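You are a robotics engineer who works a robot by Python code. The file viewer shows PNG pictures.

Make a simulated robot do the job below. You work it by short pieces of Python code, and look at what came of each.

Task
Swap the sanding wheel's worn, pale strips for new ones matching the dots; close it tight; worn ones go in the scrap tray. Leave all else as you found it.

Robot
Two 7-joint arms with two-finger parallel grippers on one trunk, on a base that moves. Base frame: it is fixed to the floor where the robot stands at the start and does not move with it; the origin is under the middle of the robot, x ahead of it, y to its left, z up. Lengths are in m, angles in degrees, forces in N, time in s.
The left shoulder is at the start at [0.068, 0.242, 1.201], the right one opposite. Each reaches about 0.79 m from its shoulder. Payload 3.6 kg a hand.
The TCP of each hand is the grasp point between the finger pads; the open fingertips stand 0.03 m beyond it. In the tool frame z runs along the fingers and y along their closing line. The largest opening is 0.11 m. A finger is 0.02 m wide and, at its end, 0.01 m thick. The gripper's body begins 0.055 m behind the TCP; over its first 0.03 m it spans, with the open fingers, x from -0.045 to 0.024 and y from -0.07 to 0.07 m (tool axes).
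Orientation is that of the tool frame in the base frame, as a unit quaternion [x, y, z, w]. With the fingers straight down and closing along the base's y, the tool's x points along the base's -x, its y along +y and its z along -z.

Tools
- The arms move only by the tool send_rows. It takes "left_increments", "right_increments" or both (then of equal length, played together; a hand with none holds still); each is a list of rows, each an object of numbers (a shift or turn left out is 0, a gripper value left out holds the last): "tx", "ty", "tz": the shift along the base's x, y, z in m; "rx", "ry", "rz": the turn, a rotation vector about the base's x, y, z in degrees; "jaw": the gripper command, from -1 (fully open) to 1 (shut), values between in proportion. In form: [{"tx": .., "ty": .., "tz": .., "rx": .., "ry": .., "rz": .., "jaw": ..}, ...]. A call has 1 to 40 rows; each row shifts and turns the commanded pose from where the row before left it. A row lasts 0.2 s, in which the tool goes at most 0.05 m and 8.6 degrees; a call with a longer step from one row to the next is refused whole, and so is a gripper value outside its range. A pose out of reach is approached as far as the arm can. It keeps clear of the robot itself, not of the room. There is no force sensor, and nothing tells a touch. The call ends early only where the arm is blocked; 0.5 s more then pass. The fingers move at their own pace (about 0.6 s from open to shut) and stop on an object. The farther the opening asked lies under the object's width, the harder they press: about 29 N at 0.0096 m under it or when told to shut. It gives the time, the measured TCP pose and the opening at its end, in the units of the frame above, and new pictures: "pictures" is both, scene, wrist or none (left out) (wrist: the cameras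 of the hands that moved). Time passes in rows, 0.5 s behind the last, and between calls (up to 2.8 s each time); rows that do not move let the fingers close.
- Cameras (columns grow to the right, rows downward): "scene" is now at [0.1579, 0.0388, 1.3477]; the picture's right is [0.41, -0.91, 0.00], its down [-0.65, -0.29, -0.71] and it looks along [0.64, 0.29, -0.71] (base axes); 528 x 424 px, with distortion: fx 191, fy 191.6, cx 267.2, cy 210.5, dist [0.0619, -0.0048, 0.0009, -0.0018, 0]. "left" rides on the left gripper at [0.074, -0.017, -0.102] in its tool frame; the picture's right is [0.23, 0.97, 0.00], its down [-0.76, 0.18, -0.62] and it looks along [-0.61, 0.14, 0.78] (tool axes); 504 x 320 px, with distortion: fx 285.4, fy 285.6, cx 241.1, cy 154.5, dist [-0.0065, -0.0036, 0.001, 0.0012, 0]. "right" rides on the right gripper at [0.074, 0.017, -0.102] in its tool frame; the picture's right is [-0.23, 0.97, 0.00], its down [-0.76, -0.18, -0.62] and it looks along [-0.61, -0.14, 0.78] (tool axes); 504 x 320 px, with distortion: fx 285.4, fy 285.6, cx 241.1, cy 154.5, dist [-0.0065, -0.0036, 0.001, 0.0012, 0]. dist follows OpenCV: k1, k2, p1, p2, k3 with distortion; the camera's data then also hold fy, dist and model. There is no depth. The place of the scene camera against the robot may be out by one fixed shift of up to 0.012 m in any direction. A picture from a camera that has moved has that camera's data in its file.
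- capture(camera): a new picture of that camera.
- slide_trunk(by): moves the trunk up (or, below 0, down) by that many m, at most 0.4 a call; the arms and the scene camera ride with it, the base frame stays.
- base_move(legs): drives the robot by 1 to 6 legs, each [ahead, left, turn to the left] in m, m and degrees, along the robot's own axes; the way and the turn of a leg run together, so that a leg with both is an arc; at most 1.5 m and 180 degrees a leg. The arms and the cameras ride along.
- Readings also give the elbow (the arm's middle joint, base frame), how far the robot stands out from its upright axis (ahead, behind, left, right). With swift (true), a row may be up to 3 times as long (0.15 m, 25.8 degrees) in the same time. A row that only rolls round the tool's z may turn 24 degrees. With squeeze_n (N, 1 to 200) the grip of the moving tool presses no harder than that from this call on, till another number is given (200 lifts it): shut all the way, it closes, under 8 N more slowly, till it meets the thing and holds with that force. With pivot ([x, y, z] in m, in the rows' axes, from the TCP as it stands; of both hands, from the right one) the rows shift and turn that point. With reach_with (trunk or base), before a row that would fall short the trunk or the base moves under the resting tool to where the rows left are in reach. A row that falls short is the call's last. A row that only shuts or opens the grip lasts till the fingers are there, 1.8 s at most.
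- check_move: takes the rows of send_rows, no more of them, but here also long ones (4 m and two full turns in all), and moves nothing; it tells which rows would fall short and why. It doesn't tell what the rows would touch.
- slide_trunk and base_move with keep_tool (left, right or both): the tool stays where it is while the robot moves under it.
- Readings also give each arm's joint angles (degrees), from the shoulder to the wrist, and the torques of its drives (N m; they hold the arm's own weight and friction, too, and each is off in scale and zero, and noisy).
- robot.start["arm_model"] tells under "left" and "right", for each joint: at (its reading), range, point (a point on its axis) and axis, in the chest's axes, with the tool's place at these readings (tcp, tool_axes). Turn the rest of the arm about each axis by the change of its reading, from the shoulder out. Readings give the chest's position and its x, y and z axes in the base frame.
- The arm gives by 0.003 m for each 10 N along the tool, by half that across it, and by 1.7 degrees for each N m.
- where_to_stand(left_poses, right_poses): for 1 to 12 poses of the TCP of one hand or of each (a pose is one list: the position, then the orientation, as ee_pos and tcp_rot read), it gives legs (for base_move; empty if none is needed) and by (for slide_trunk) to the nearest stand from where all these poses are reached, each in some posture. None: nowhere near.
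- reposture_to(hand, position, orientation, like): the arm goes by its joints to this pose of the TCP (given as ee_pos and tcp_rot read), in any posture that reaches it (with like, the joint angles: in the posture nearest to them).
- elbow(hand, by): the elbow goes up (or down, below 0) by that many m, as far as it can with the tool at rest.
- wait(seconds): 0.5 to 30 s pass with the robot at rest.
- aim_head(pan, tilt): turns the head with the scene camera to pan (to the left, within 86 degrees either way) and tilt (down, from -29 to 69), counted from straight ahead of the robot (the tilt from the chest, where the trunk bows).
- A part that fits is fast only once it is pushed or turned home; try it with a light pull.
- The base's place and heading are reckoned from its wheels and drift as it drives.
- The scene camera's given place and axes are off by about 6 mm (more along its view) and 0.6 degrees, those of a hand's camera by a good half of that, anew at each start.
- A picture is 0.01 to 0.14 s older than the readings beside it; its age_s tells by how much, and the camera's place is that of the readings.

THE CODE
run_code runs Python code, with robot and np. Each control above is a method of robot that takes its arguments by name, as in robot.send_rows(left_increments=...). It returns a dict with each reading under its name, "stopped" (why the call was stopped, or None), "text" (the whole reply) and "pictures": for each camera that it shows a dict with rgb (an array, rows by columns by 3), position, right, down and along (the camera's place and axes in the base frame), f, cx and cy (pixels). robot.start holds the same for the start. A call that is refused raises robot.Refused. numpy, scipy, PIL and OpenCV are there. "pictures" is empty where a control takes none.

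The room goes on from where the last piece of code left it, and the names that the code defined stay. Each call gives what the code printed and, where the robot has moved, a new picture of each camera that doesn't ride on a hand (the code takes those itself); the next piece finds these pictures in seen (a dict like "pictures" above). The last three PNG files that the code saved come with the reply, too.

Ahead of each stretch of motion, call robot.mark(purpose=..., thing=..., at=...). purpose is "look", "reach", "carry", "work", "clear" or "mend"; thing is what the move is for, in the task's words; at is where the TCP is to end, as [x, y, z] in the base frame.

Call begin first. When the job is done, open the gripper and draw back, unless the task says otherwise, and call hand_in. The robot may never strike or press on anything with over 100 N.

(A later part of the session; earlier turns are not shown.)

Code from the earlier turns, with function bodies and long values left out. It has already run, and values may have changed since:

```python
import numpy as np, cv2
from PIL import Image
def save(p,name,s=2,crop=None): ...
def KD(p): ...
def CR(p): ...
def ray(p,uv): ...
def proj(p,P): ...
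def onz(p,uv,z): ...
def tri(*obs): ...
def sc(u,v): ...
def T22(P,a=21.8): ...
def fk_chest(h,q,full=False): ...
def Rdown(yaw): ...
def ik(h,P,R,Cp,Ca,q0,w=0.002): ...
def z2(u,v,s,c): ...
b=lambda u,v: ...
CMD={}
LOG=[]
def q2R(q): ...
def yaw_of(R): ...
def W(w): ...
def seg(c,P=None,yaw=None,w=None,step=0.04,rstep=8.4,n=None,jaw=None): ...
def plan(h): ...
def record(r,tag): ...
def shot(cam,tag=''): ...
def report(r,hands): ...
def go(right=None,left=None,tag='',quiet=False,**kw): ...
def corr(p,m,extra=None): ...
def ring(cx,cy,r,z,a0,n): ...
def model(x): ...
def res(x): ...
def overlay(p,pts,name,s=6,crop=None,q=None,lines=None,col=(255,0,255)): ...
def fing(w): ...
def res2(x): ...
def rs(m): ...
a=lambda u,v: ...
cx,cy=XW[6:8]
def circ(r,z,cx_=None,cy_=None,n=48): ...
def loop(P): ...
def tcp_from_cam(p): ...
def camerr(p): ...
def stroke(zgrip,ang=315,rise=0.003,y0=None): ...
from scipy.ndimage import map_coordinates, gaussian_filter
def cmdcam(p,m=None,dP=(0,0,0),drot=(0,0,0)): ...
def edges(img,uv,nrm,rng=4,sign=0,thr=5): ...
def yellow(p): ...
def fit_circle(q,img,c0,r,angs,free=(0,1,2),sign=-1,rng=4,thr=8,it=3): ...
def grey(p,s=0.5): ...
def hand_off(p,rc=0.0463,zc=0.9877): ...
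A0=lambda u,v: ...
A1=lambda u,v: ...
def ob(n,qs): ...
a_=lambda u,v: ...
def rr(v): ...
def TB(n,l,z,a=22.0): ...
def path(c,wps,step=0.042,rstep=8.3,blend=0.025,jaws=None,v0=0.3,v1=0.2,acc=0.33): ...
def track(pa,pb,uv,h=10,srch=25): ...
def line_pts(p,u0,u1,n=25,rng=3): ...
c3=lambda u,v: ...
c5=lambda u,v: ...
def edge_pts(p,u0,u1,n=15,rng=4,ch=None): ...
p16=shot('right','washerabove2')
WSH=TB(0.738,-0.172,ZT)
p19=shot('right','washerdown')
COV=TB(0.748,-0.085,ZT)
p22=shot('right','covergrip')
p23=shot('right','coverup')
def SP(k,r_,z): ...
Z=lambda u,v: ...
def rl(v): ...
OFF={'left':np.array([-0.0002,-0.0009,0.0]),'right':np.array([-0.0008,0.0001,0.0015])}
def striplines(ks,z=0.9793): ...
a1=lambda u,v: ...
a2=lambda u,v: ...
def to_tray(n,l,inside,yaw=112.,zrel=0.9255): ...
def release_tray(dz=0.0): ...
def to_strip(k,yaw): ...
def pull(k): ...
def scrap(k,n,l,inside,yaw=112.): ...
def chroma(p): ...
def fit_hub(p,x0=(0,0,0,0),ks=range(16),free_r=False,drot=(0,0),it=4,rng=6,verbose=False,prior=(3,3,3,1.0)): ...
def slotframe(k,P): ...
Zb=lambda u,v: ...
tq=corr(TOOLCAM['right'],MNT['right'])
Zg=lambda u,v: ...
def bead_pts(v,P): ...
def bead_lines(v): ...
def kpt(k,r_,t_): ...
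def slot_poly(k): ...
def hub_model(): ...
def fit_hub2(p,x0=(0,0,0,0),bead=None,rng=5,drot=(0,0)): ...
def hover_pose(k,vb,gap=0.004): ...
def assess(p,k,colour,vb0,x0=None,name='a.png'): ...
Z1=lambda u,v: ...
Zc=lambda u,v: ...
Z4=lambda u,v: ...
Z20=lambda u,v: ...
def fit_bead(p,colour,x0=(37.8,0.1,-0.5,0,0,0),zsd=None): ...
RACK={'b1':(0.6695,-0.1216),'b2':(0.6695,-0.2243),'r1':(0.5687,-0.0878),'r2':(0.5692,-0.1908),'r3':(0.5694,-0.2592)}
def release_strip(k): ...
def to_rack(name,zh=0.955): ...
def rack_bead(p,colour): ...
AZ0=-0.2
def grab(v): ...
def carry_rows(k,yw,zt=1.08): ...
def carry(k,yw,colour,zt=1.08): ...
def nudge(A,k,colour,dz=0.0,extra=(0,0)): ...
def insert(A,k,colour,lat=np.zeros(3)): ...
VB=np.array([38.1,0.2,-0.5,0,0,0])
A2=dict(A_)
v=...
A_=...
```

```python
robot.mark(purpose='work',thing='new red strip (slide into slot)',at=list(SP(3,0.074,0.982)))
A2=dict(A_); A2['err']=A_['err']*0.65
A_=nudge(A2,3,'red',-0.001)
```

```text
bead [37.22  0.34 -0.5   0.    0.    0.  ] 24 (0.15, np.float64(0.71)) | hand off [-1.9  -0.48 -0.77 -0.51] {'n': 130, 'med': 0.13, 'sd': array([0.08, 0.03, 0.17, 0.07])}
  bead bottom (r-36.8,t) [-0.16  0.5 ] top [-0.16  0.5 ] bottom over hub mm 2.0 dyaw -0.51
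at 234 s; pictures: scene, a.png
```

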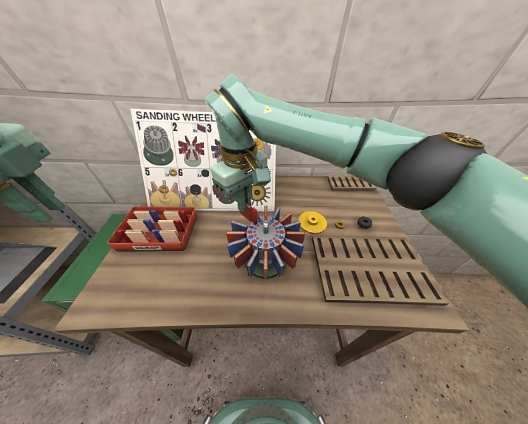

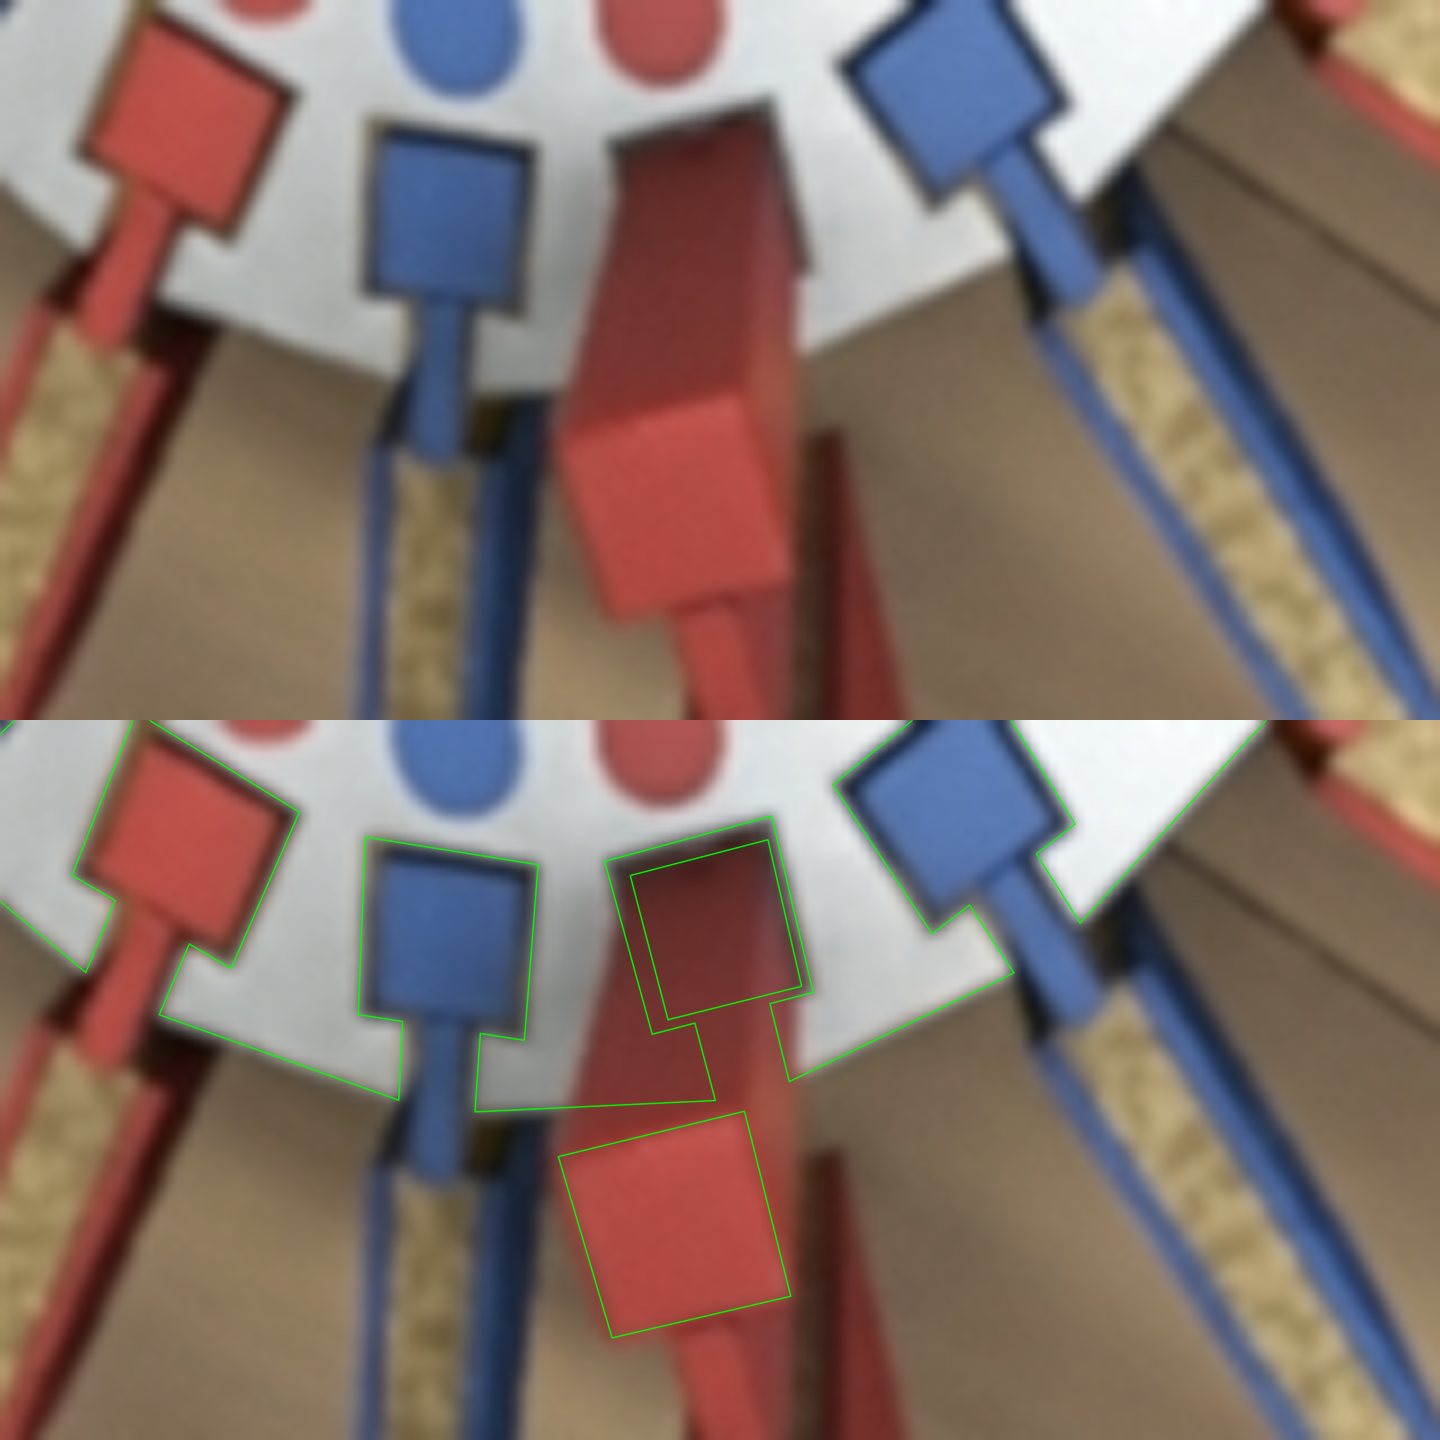

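```python
if insert(A_,3,'red',A_['err']*0.4):
    release_strip(3)
    c=plan('right'); P=c['P'].copy(); G=np.array([COV[0],COV[1],0.93])
    robot.mark(purpose='reach',thing="sanding wheel's cover",at=[COV[0],COV[1],0.895])
    mid=P+(G-P)*0.8; mid[2]=1.05
    rows=path(c,[([P[0],P[1],1.06],None),(mid,-45),([G[0],G[1],1.0],-23),(G,None)],v0=0.5,blend=0.03,jaws={0.4:0.05})+seg(c)
    print(robot.check_move(right_increments=rows)['text'])
    r=go(right=(c,rows),tag='over cover'); c1=shot('right','overcover'); s40=shot('scene')
    save(s40,'c.png',12,(215,195,320,290))
    v,n,e=fit_circle(cmdcam(c1,dP=OFF['right']),yellow(c1),[COV[0],COV[1],0.872],0.0463,np.arange(0,360,4),rng=6); print(v,v[:2]-COV[:2],n,e)
    overlay(c1,None,'a.png',3,None,cmdcam(c1,dP=OFF['right']),[circ(0.0463,v[2],v[0],v[1]),circ(0.0169,v[2]+0.013,v[0],v[1])])
```

```text
enter [-1.7  -0.32 -0.43 -0.44] {'n': 143, 'med': 0.1, 'sd': array([0.07, 0.03, 0.14, 0.06])} [-0.06  0.04] [14.12, -0.32, 5.02, 1.89, -0.12, -0.07, 0.0]
home [-1.63 -0.36  2.66 -0.35] {'n': 227, 'med': 0.14, 'sd': array([0.03, 0.02, 0.06, 0.04])} actual z 0.9817 [11.93, -2.34, 2.96, 1.71, -0.11, -0.24, -0.02]
every row is in reach
right pos [0.7229, 0.2001, 0.9315] err mm [-2.5 -1.3  1.5] rot err [-0.05 -0.22 -0.07] w 0.0498 
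   q [91.4, 22.9, -94.7, 69.8, -122.9, 97.5, 63.1] tau [15.96, -0.28, 5.07, 0.97, -0.12, 0.03, 0.04]
t 241.8 stopped None chest [0.1754, 0.1359, 1.2043]
[0.7269 0.203  0.8727 0.0463] [0.0015 0.0016] 64 0.09
at 242 s; pictures: scene, b.png, c.png, a.png
```

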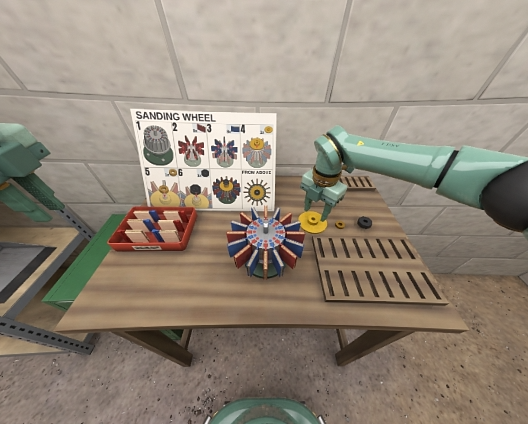

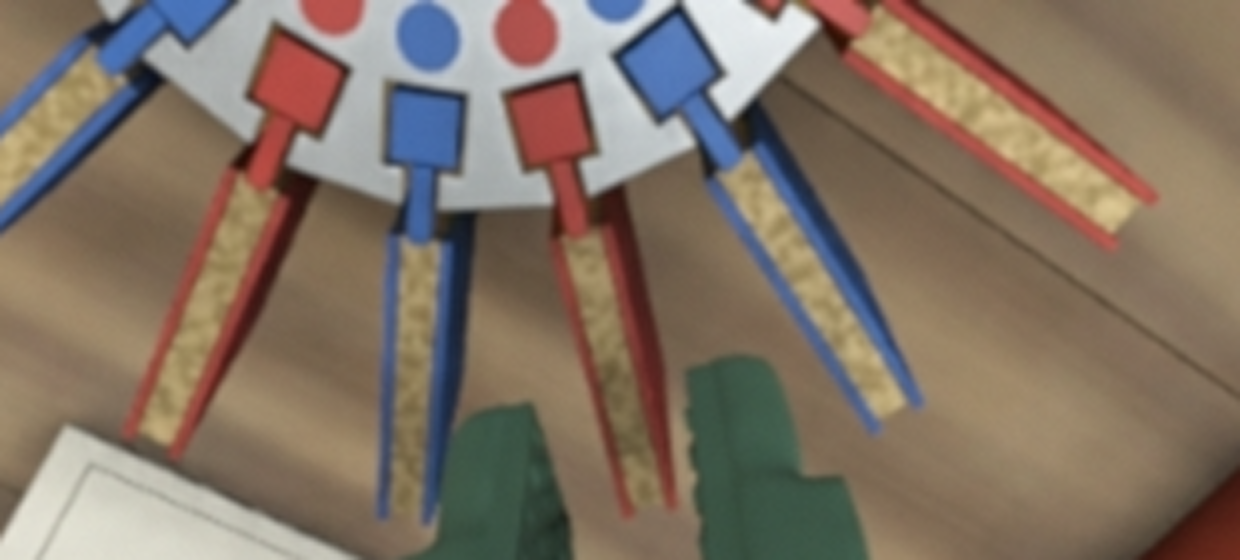

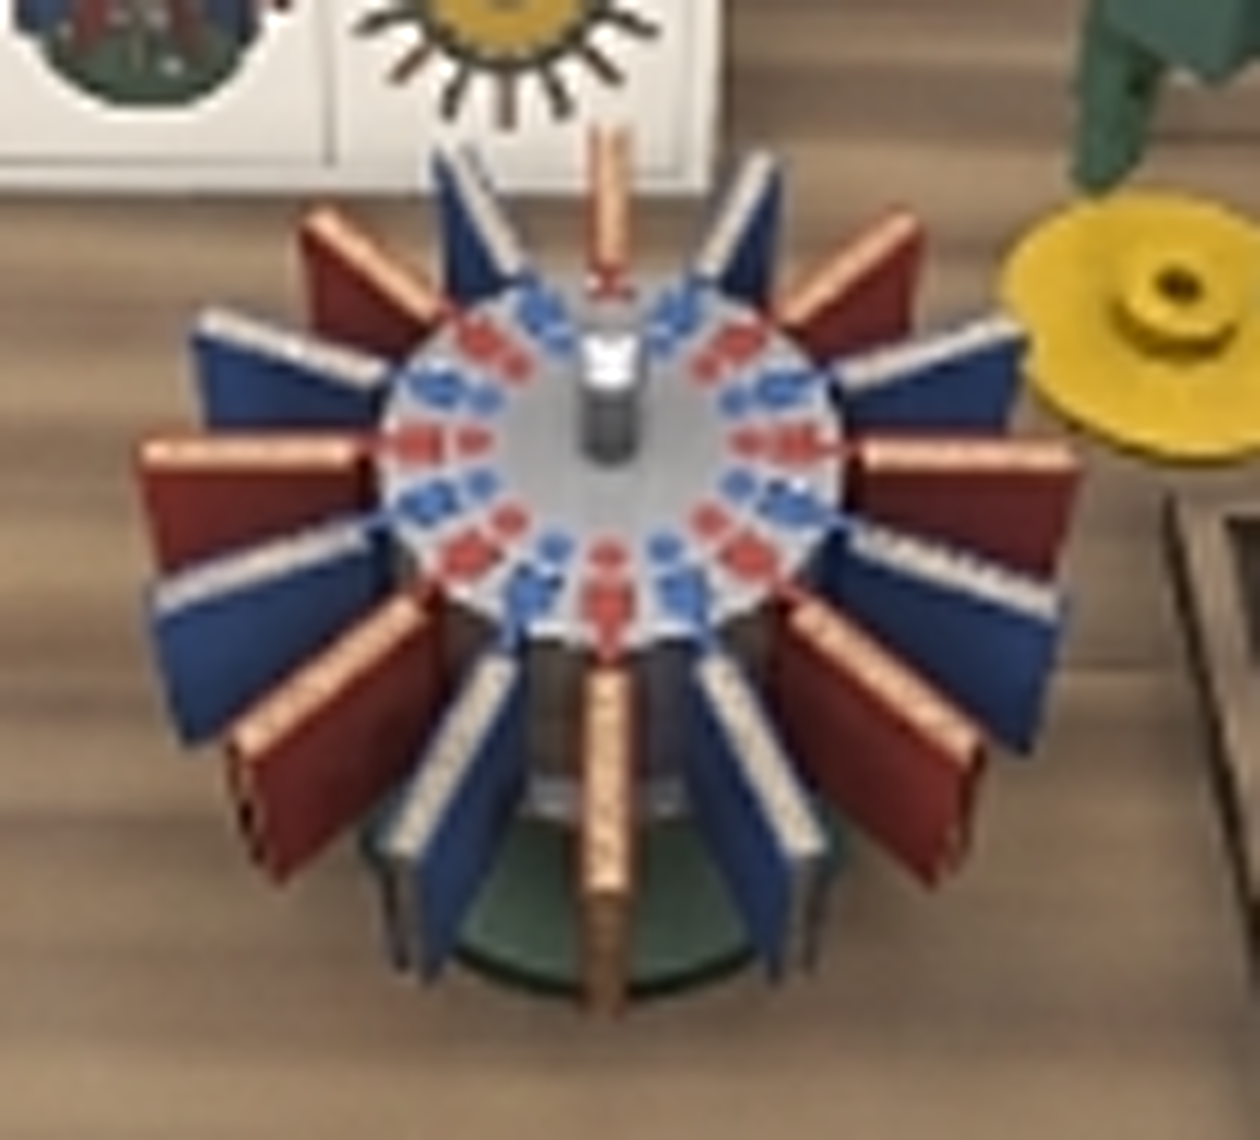

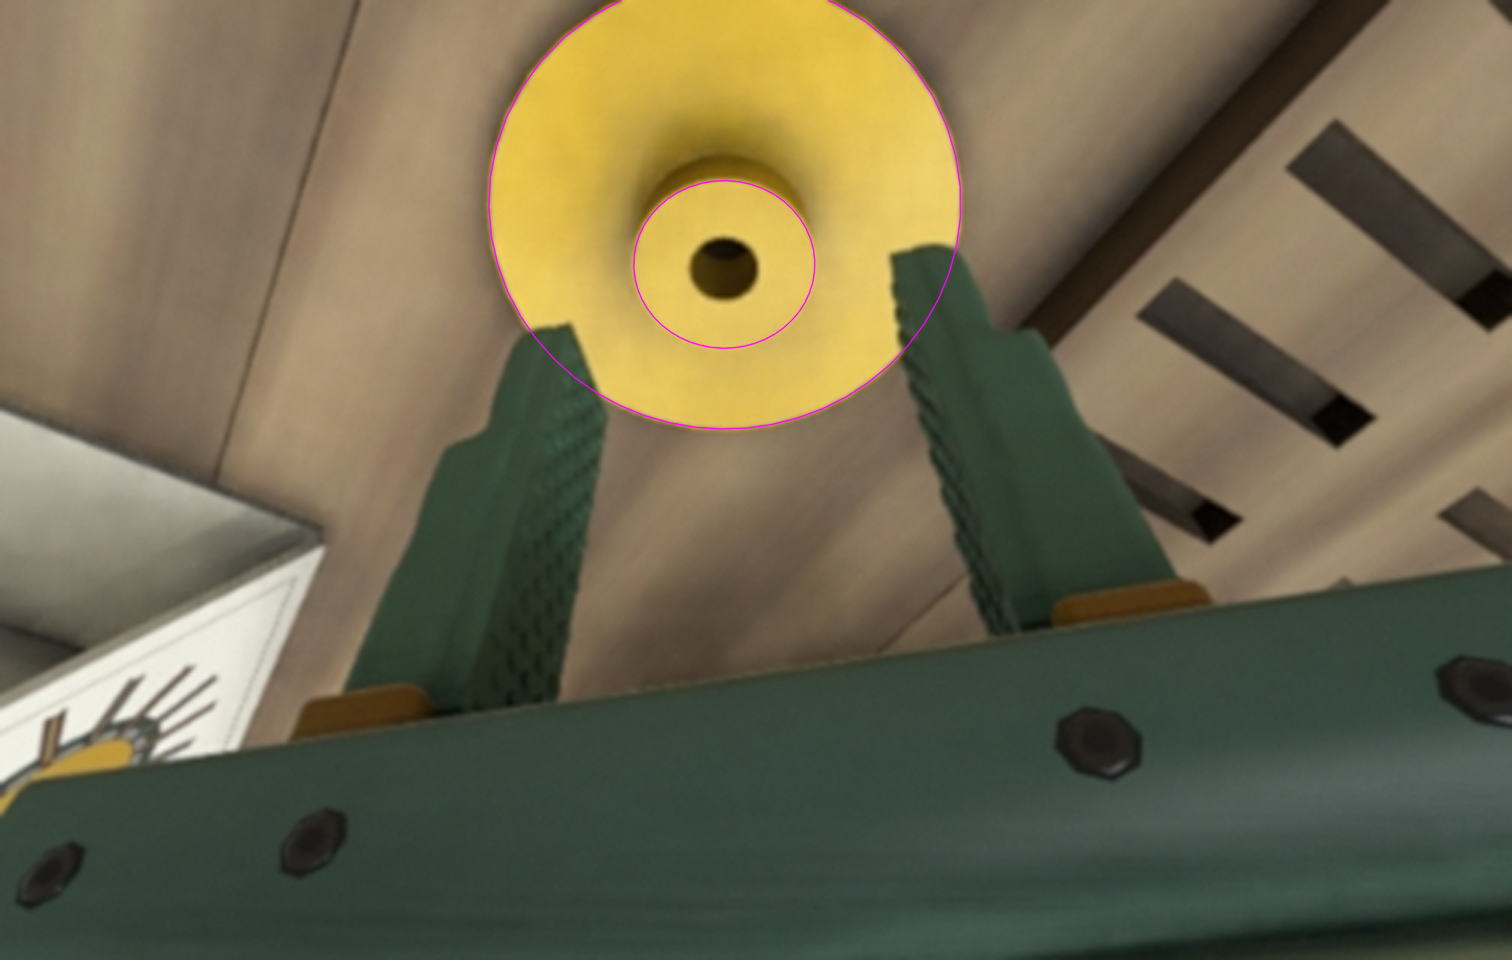

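```python
c=plan('right'); G=np.array([v[0],v[1],v[2]+0.0236])-OFF['right']; G[:2]=c['P'][:2]+0.8*(G[:2]-c['P'][:2])
rows=seg(c,[G[0],G[1],0.912])+seg(c,G,step=0.009)+seg(c)+seg(c,jaw=1.)
r=go(right=(c,rows),tag='cover grip2'); c2=shot('right','covergrip2')
def inhand_circle(p,img,z,r_,angs,free=(0,1,2),sign=-1,rng=4,thr=8): return fit_circle(tq,img,[0,0,z],r_,angs,free=free,sign=sign,rng=rng,thr=thr)
print('ref',inhand_circle(p23,grey(p23),0.010,0.0068,np.arange(0,360,10),free=(0,1,3),sign=1))
print('now',inhand_circle(c2,grey(c2),0.010,0.0068,np.arange(0,360,10),free=(0,1,3),sign=1))
AR=np.r_[np.arange(-100,-25,3),np.arange(25,100,3),np.arange(165,196,3)]
print('ref',inhand_circle(p23,yellow(p23),0.023,0.0463,AR),'now',inhand_circle(c2,yellow(c2),0.023,0.0463,AR))
```

```text
right pos [0.7249, 0.2033, 0.8974] err mm [-2.4  0.7  2.6] rot err [-0.14 -0.09 -0.07] w 0.0322 
   q [87.7, 21.2, -94.9, 66.0, -123.4, 94.0, 62.9] tau [14.49, -1.23, 4.29, 1.1, -0.12, 0.14, 0.05]
t 243.8 stopped None chest [0.1753, 0.1358, 1.2043]
ref (array([-0.0013, -0.0001,  0.01  ,  0.0065]), 31, 0.05)
now (array([0.0011, 0.0002, 0.01  , 0.0063]), 36, 0.05)
ref (array([-0.0009, -0.0001,  0.0229,  0.0463]), 60, 0.19) now (array([-0.0001, -0.    ,  0.025 ,  0.0463]), 61, 0.15)
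at 244 s; pictures: scene
```

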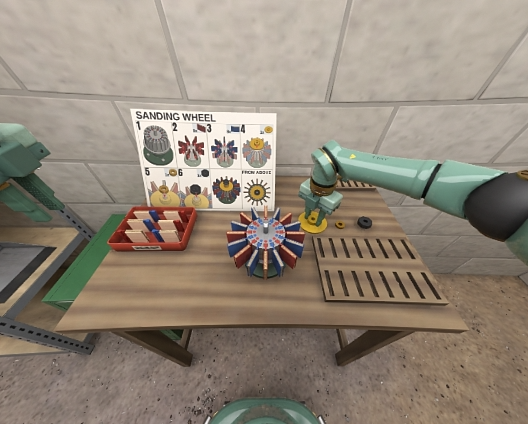

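```python
robot.mark(purpose='carry',thing="sanding wheel's cover",at=[cx,cy,1.013])
c=plan('right'); P=c['P'].copy(); H=np.array([cx+0.001,cy-0.0004,1.064])
rows=seg(c,P+[0,0,0.01],step=0.01)+path(c,[([P[0],P[1],1.05],-15),(P+(H-P)*0.4+[0,0,1.078-(P+(H-P)*0.4)[2]],10),([H[0],H[1],1.078],44.8),(H,None)],v0=0.5,blend=0.025)+seg(c)
print(robot.check_move(right_increments=rows)['text'])
r=go(right=(c,rows),tag='cover hover'); c3_=shot('right','coverhover')
vc,n,e=inhand_circle(c3_,yellow(c3_),0.025,0.0463,AR); print('in hand',vc,n,e)
v,q,info=fit_hub2(c3_,(-1,0.4,0.3,0)); print(v,info,'cover centre - axis',1000*((CMD['right']['P']+v[:3]/1000+CMD['right']['R']@vc[:3])[:2]-[cx,cy]))
overlay(c3_,None,'a.png',6,(120,0,370,150),q,[slot_poly(k) for k in range(16)]+[circ(0.0052,1.0214)],(0,255,0))
```

```text
every row is in reach
right pos [0.5442, 0.292, 1.0666] err mm [-3.6  0.2  2.6] rot err [-0.11 -0.04 -0.24] w 0.0322 
   q [108.7, 11.3, -93.2, 92.3, -113.6, 107.6, 23.8] tau [13.66, 0.08, 5.99, -0.22, -0.11, 0.04, 0.09]
t 247.2 stopped None chest [0.1761, 0.1352, 1.2033]
in hand [ 0.0001 -0.      0.0248  0.0463] 61 0.23
[-1.8884 -1.0081  0.1537 -0.295 ] {'n': 67, 'med': 0.09, 'sd': array([0.07, 0.04, 0.26, 0.06])} cover centre - axis [-0.8596 -1.3259]
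at 247 s; pictures: scene, a.png
```

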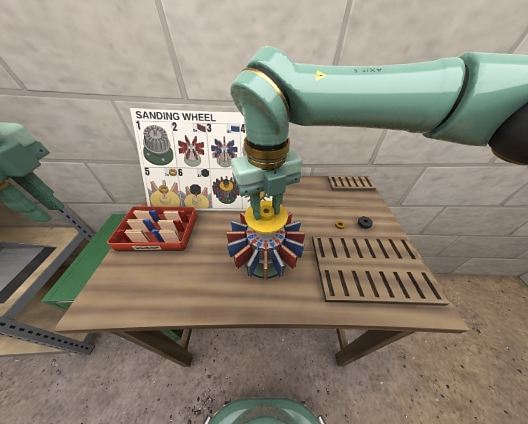

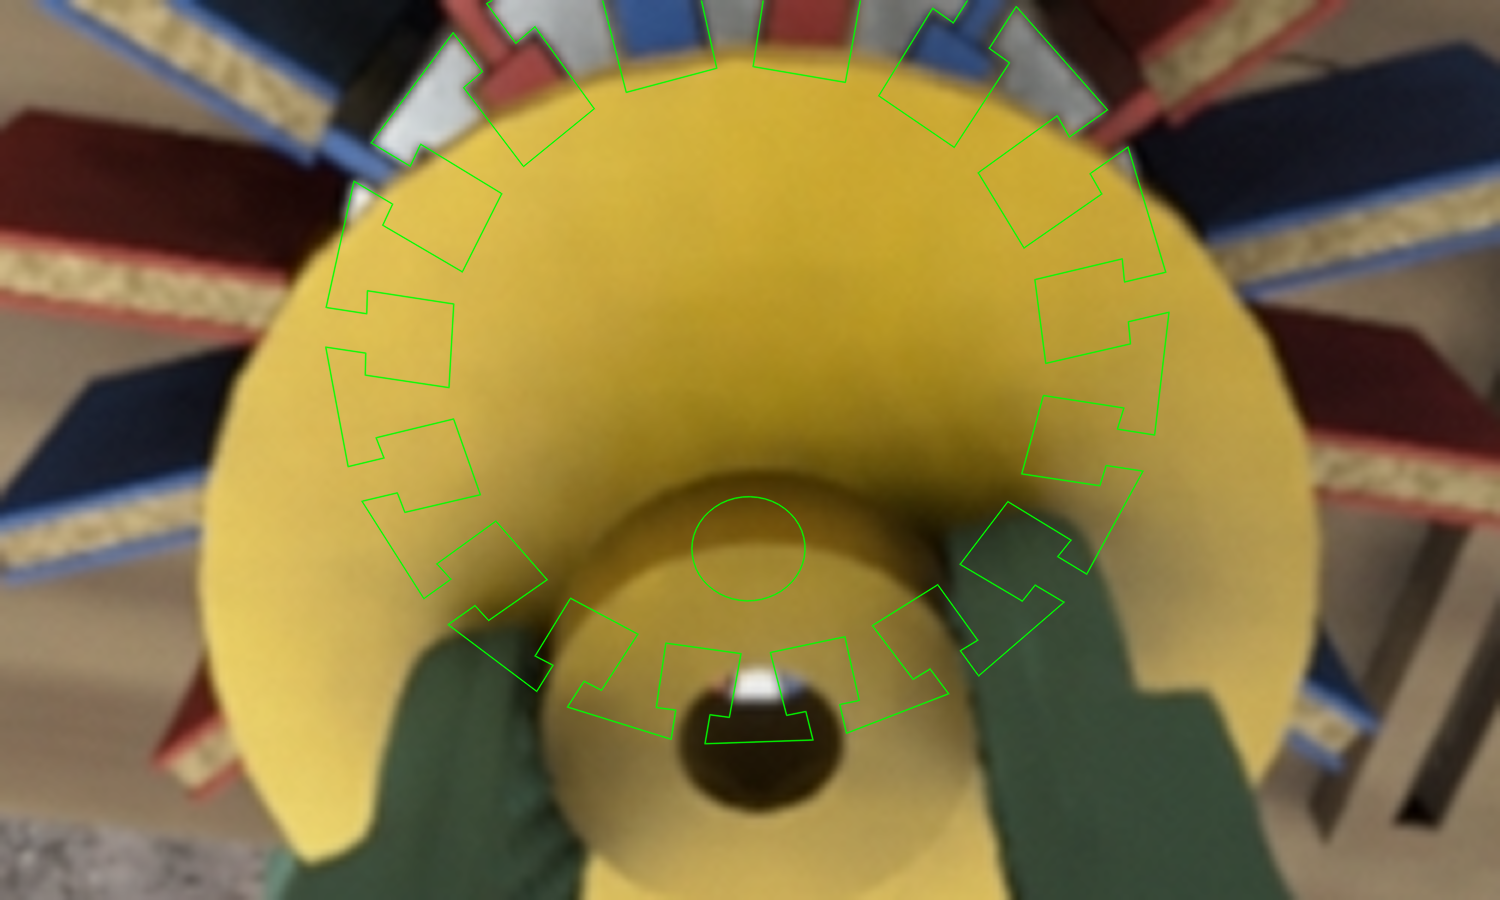

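```python
robot.mark(purpose='work',thing="sanding wheel's cover (onto the spindle)",at=[cx,cy,1.0125])
c=plan('right'); P=c['P']+[0.0007,0.0011,0]
rows=seg(c,[P[0],P[1],1.056])+seg(c,[P[0],P[1],1.044],step=0.003)+seg(c)
r=go(right=(c,rows),tag='cover enter'); c4=shot('right','coverenter')
vc,n,e=inhand_circle(c4,yellow(c4),0.025,0.0463,AR); print('in hand',vc,n,e)
v,q,info=fit_hub2(c4,(-1.5,-0.6,0.3,-0.3)); print(v,info,'cover centre - axis',1000*((CMD['right']['P']+v[:3]/1000+CMD['right']['R']@vc[:3])[:2]-[cx,cy]))
overlay(c4,None,'a.png',5,(100,0,390,190),q,striplines(range(16))+[circ(0.0052,1.0214)],(0,255,0))
```

```text
right pos [0.5458, 0.2935, 1.0472] err mm [-2.7  0.6  3.2] rot err [-0.11 -0.04 -0.24] w 0.0322 
   q [106.5, 11.1, -94.2, 92.5, -114.9, 105.7, 25.1] tau [13.2, -0.66, 5.67, -0.17, -0.05, -0.12, -0.04]
t 248.6 stopped None chest [0.1764, 0.1352, 1.2032]
in hand [ 0.0001 -0.      0.0248  0.0463] 61 0.22
[-1.8541 -0.7353  0.185  -0.3088] {'n': 37, 'med': 0.08, 'sd': array([0.07, 0.06, 0.3 , 0.1 ])} cover centre - axis [-0.0895  0.0795]
at 249 s; pictures: scene, a.png
```

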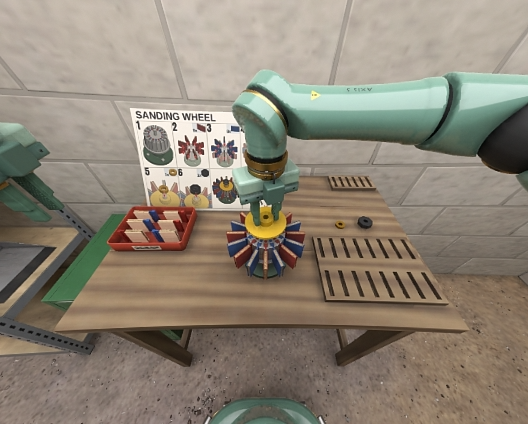

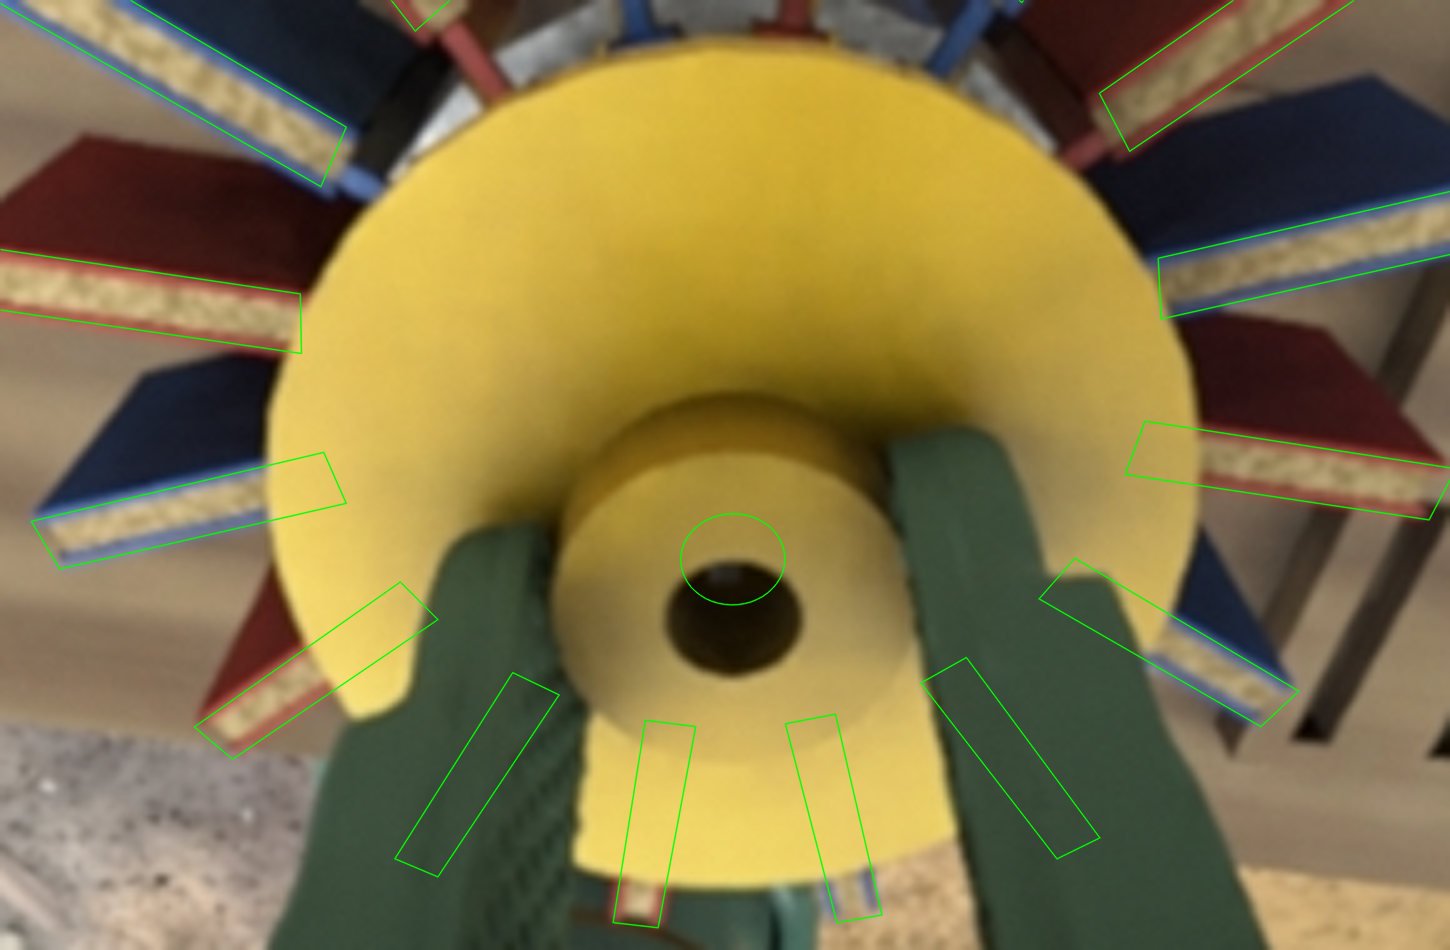

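```python
c=plan('right'); P=c['P'].copy()
rows=seg(c,[P[0],P[1],1.016],step=0.008)+seg(c,[P[0],P[1],1.0092],step=0.0035)+seg(c)
r=go(right=(c,rows),tag='cover seat'); c5=shot('right','coverseat')
vc,n,e=inhand_circle(c5,yellow(c5),0.025,0.0463,AR); print('in hand',vc,n,e)
# the spindle's top against the cover's top tells whether the cover is as low as before
for p in (p22,c5):
    vcc=inhand_circle(p,yellow(p),0.024,0.0463,AR)[0]
    vs=fit_circle(tq,grey(p),[vcc[0],vcc[1],vcc[2]-0.0337],0.0052,np.arange(100,261,8),free=(2,),sign=0,rng=3,thr=2); print(vcc,'spindle top over cover mm',1000*(vcc[2]-vs[0][2]),vs[1:])
Image.fromarray(np.hstack([overlay(p,None,None,3,(120,0,380,200)) for p in (p22,c5)])).save('a.png')
```

```text
right pos [0.5471, 0.2931, 1.0129] err mm [-1.4  0.2  3.7] rot err [ 0.07 -0.47 -0.24] w 0.0322 
   q [102.9, 11.1, -95.8, 93.1, -117.3, 102.3, 27.3] tau [11.72, -0.46, 5.14, 0.38, -0.1, -0.29, 0.02]
t 250.2 stopped None chest [0.1745, 0.1355, 1.2027]
in hand [-0.0002  0.0001  0.0237  0.0463] 61 0.31
[-0.0008 -0.0001  0.0228  0.0463] spindle top over cover mm 33.00764538062391 (20, 0.1)
[-0.0002  0.0001  0.0237  0.0463] spindle top over cover mm 31.660821051861028 (20, 0.54)
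at 250 s; pictures: scene, a.png
```

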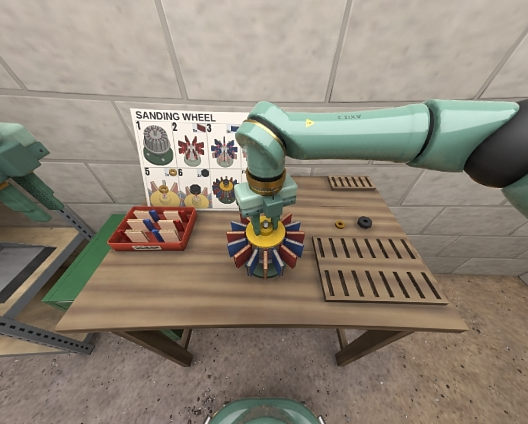

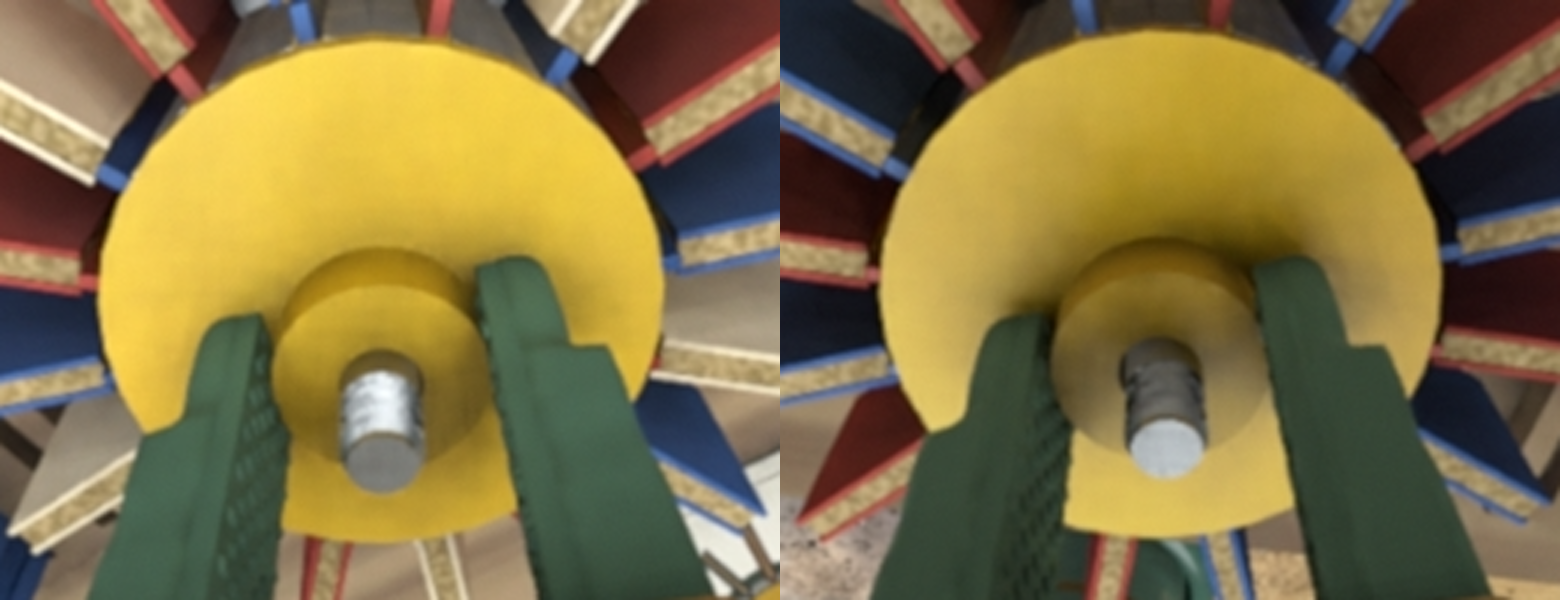

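```python
robot.mark(purpose='clear',thing="sanding wheel's cover",at=[cx,cy,1.05])
c=plan('right'); P=c['P'].copy(); rows=seg(c,P+[0,0,0.001],w=None)+seg(c,w=0.046)+seg(c,[P[0],P[1],1.052],step=0.021)
r=go(right=(c,rows),tag='cover released',quiet=True); c6=shot('right','coverreleased'); print(hand_off(c6))
robot.mark(purpose='reach',thing="sanding wheel's washer",at=[WSH[0],WSH[1],0.889])
c=plan('right'); P=c['P'].copy(); G=np.array([WSH[0],WSH[1],0.917]); mid=P+(G-P)*0.75; mid[2]=1.05
rows=path(c,[([P[0],P[1],1.07],None),(mid,88),([G[0],G[1],1.0],100),(G,None)],v0=0.5,blend=0.03,jaws={0.4:0.042})+seg(c)
print(robot.check_move(right_increments=rows)['text'])
r=go(right=(c,rows),tag='over washer'); w1=shot('right','overwasher')
q=cmdcam(w1,dP=OFF['right']); an=np.arange(95,266,6)+100
vw,n,e=fit_circle(q,yellow(w1),[WSH[0],WSH[1],0.874],0.0141,an,free=(0,1),rng=7,thr=4); print(vw,vw[:2]-WSH[:2],n,e)
vh,n,e=fit_circle(q,grey(w1),vw[:3],0.0066,np.arange(0,360,10),free=(0,1,3),sign=1,rng=3,thr=4); print(vh,n,e)
overlay(w1,None,'a.png',5,(130,20,370,170),q,[circ(0.0141,vw[2],vw[0],vw[1]),circ(vh[3],vw[2],vh[0],vh[1])]); save(c6,'b.png',3)
```

```text
(array([-2.13, -0.  ,  2.  ]), 53, 0.14)
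every row is in reach
right pos [0.7454, 0.1179, 0.9192] err mm [-3.3  0.9  2.2] rot err [ 0.09 -0.07  0.07] w 0.0424 
   q [97.9, 33.9, -108.0, 75.8, -110.4, 86.2, -61.6] tau [14.54, -0.92, 4.88, -0.04, -0.14, -0.1, 0.04]
t 254.5 stopped None chest [0.1764, 0.1354, 1.2038]
[0.748  0.1168 0.874  0.0141] [-0.0007 -0.0002] 29 0.04
[0.7479 0.1171 0.874  0.0063] 36 0.04
at 254 s; pictures: scene, a.png, b.png
```

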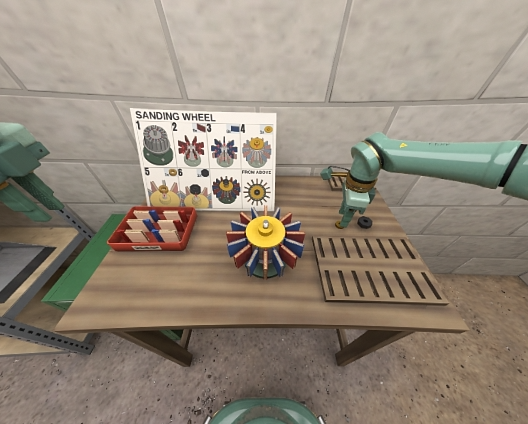

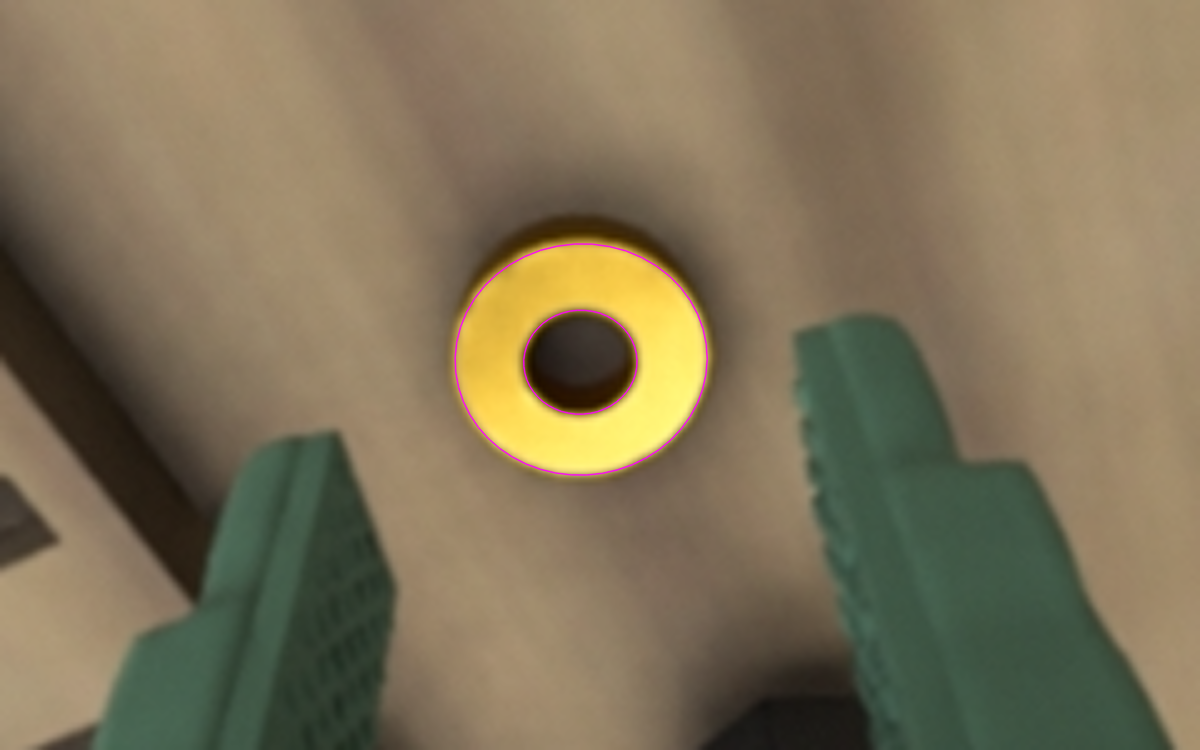

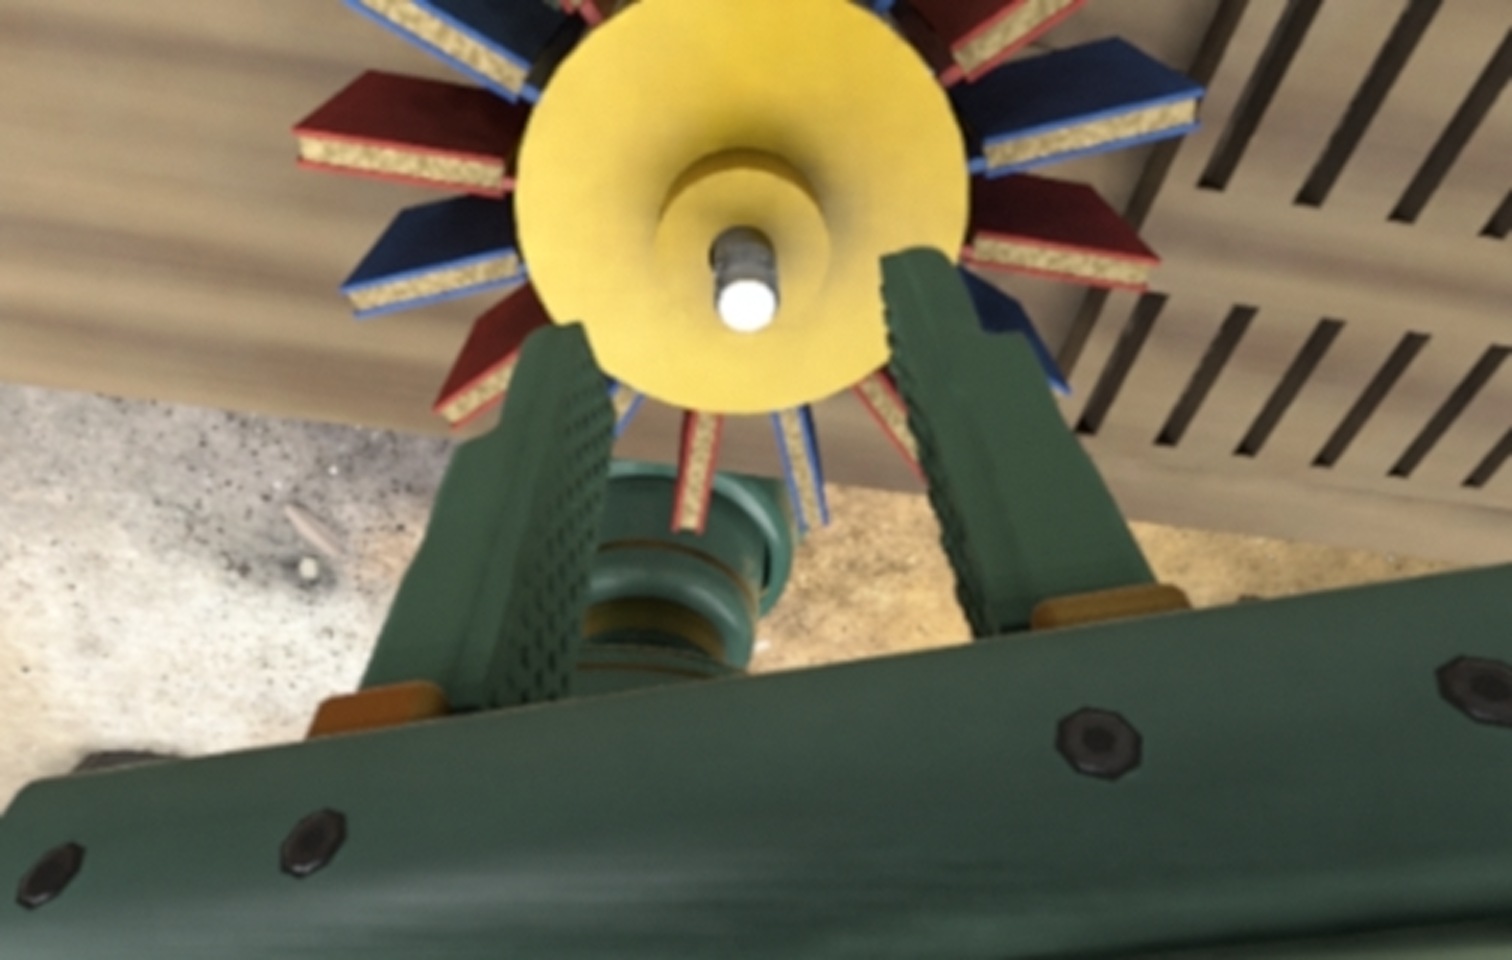

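```python
# cover's offset from the spindle, from the last picture over it (reference: the same before it was taken off)
def cov_vs_spindle(p,sign):
    y=LOG[p['log']]['cmd']['right']['yaw']; q=cmdcam(p); v=fit_circle(q,yellow(p),[cx,cy,0.987],0.0463,np.arange(-105,106,3)+y)[0]
    f=p['rgb'].astype(float); s_=fit_circle(q,gaussian_filter(f[...,2],0.5),[v[0],v[1],v[2]+0.0337],0.0053,np.arange(80,281,8)+y,free=(0,1,3),sign=-1,rng=3,thr=4)
    return np.round(1000*(v[:2]-s_[0][:2]),2),round(s_[0][3],4),s_[1:]
print('before',cov_vs_spindle(p16,-1),'now',cov_vs_spindle(c6,-1))
c=plan('right'); G=np.array([0.7479,0.1172,0.8872])-[OFF['right'][0],OFF['right'][1],0]
rows=seg(c,[G[0],G[1],0.898])+seg(c,G,step=0.006)+seg(c)+seg(c,jaw=1.)
r=go(right=(c,rows),tag='washer grip2'); w2=shot('right','washergrip2')
if 0.025<r['right_width']<0.029:
    robot.mark(purpose='carry',thing="sanding wheel's washer",at=[cx,cy,1.0235])
    c=plan('right'); P=c['P'].copy(); H=np.array([cx+0.0012,cy-0.0001,1.047])
    rows=seg(c,P+[0,0,0.01],step=0.01)+path(c,[([P[0],P[1],1.04],110),(P+(H-P)*0.4+[0,0,1.07-(P+(H-P)*0.4)[2]],130),([H[0],H[1],1.07],157.3),(H+[0,0,0.004],None)],v0=0.5,blend=0.025)+seg(c,H)+seg(c)
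    r=go(right=(c,rows),tag='washer hover'); w3=shot('right','washerhover'); print(hand_off(w3))
    for p in (p19,w2,w3): print(fit_circle(tq,grey(p),[0,0,0.0145],0.0066,np.arange(90,271,10),free=(0,1,3),sign=1,rng=4,thr=4))
    save(w3,'a.png',9,(170,40,330,160))
```

```text
before (array([ 0.32, -0.01]), np.float64(0.0052), (26, 0.05)) now (array([-0.66,  0.33]), np.float64(0.0049), (26, 0.07))
right pos [0.7449, 0.1176, 0.891] err mm [-3.8  0.5  3.8] rot err [ 0.09 -0.07 -0.18] w 0.0265 
   q [94.4, 32.7, -108.1, 73.6, -110.9, 83.3, -60.9] tau [13.9, -1.24, 5.09, 0.45, -0.17, -0.17, 0.05]
t 256.5 stopped None chest [0.1761, 0.1353, 1.2039]
right pos [0.5442, 0.2939, 1.0494] err mm [-3.8  1.8  2.4] rot err [ 0.    0.   -0.26] w 0.0265 
   q [113.1, 10.3, -101.7, 92.8, -104.4, 96.7, -84.4] tau [13.11, 1.11, 5.42, -0.59, -0.06, -0.06, 0.0]
t 259.9 stopped None chest [0.1763, 0.1356, 1.2038]
(array([-2.1 , -0.04,  0.94]), 55, 0.12)
(array([ 0.0008, -0.    ,  0.0145,  0.0065]), 19, 0.05)
(array([-0.0006, -0.    ,  0.0145,  0.0064]), 19, 0.04)
(array([-0.0008, -0.    ,  0.0145,  0.0064]), 19, 0.03)
at 260 s; pictures: scene, a.png
```

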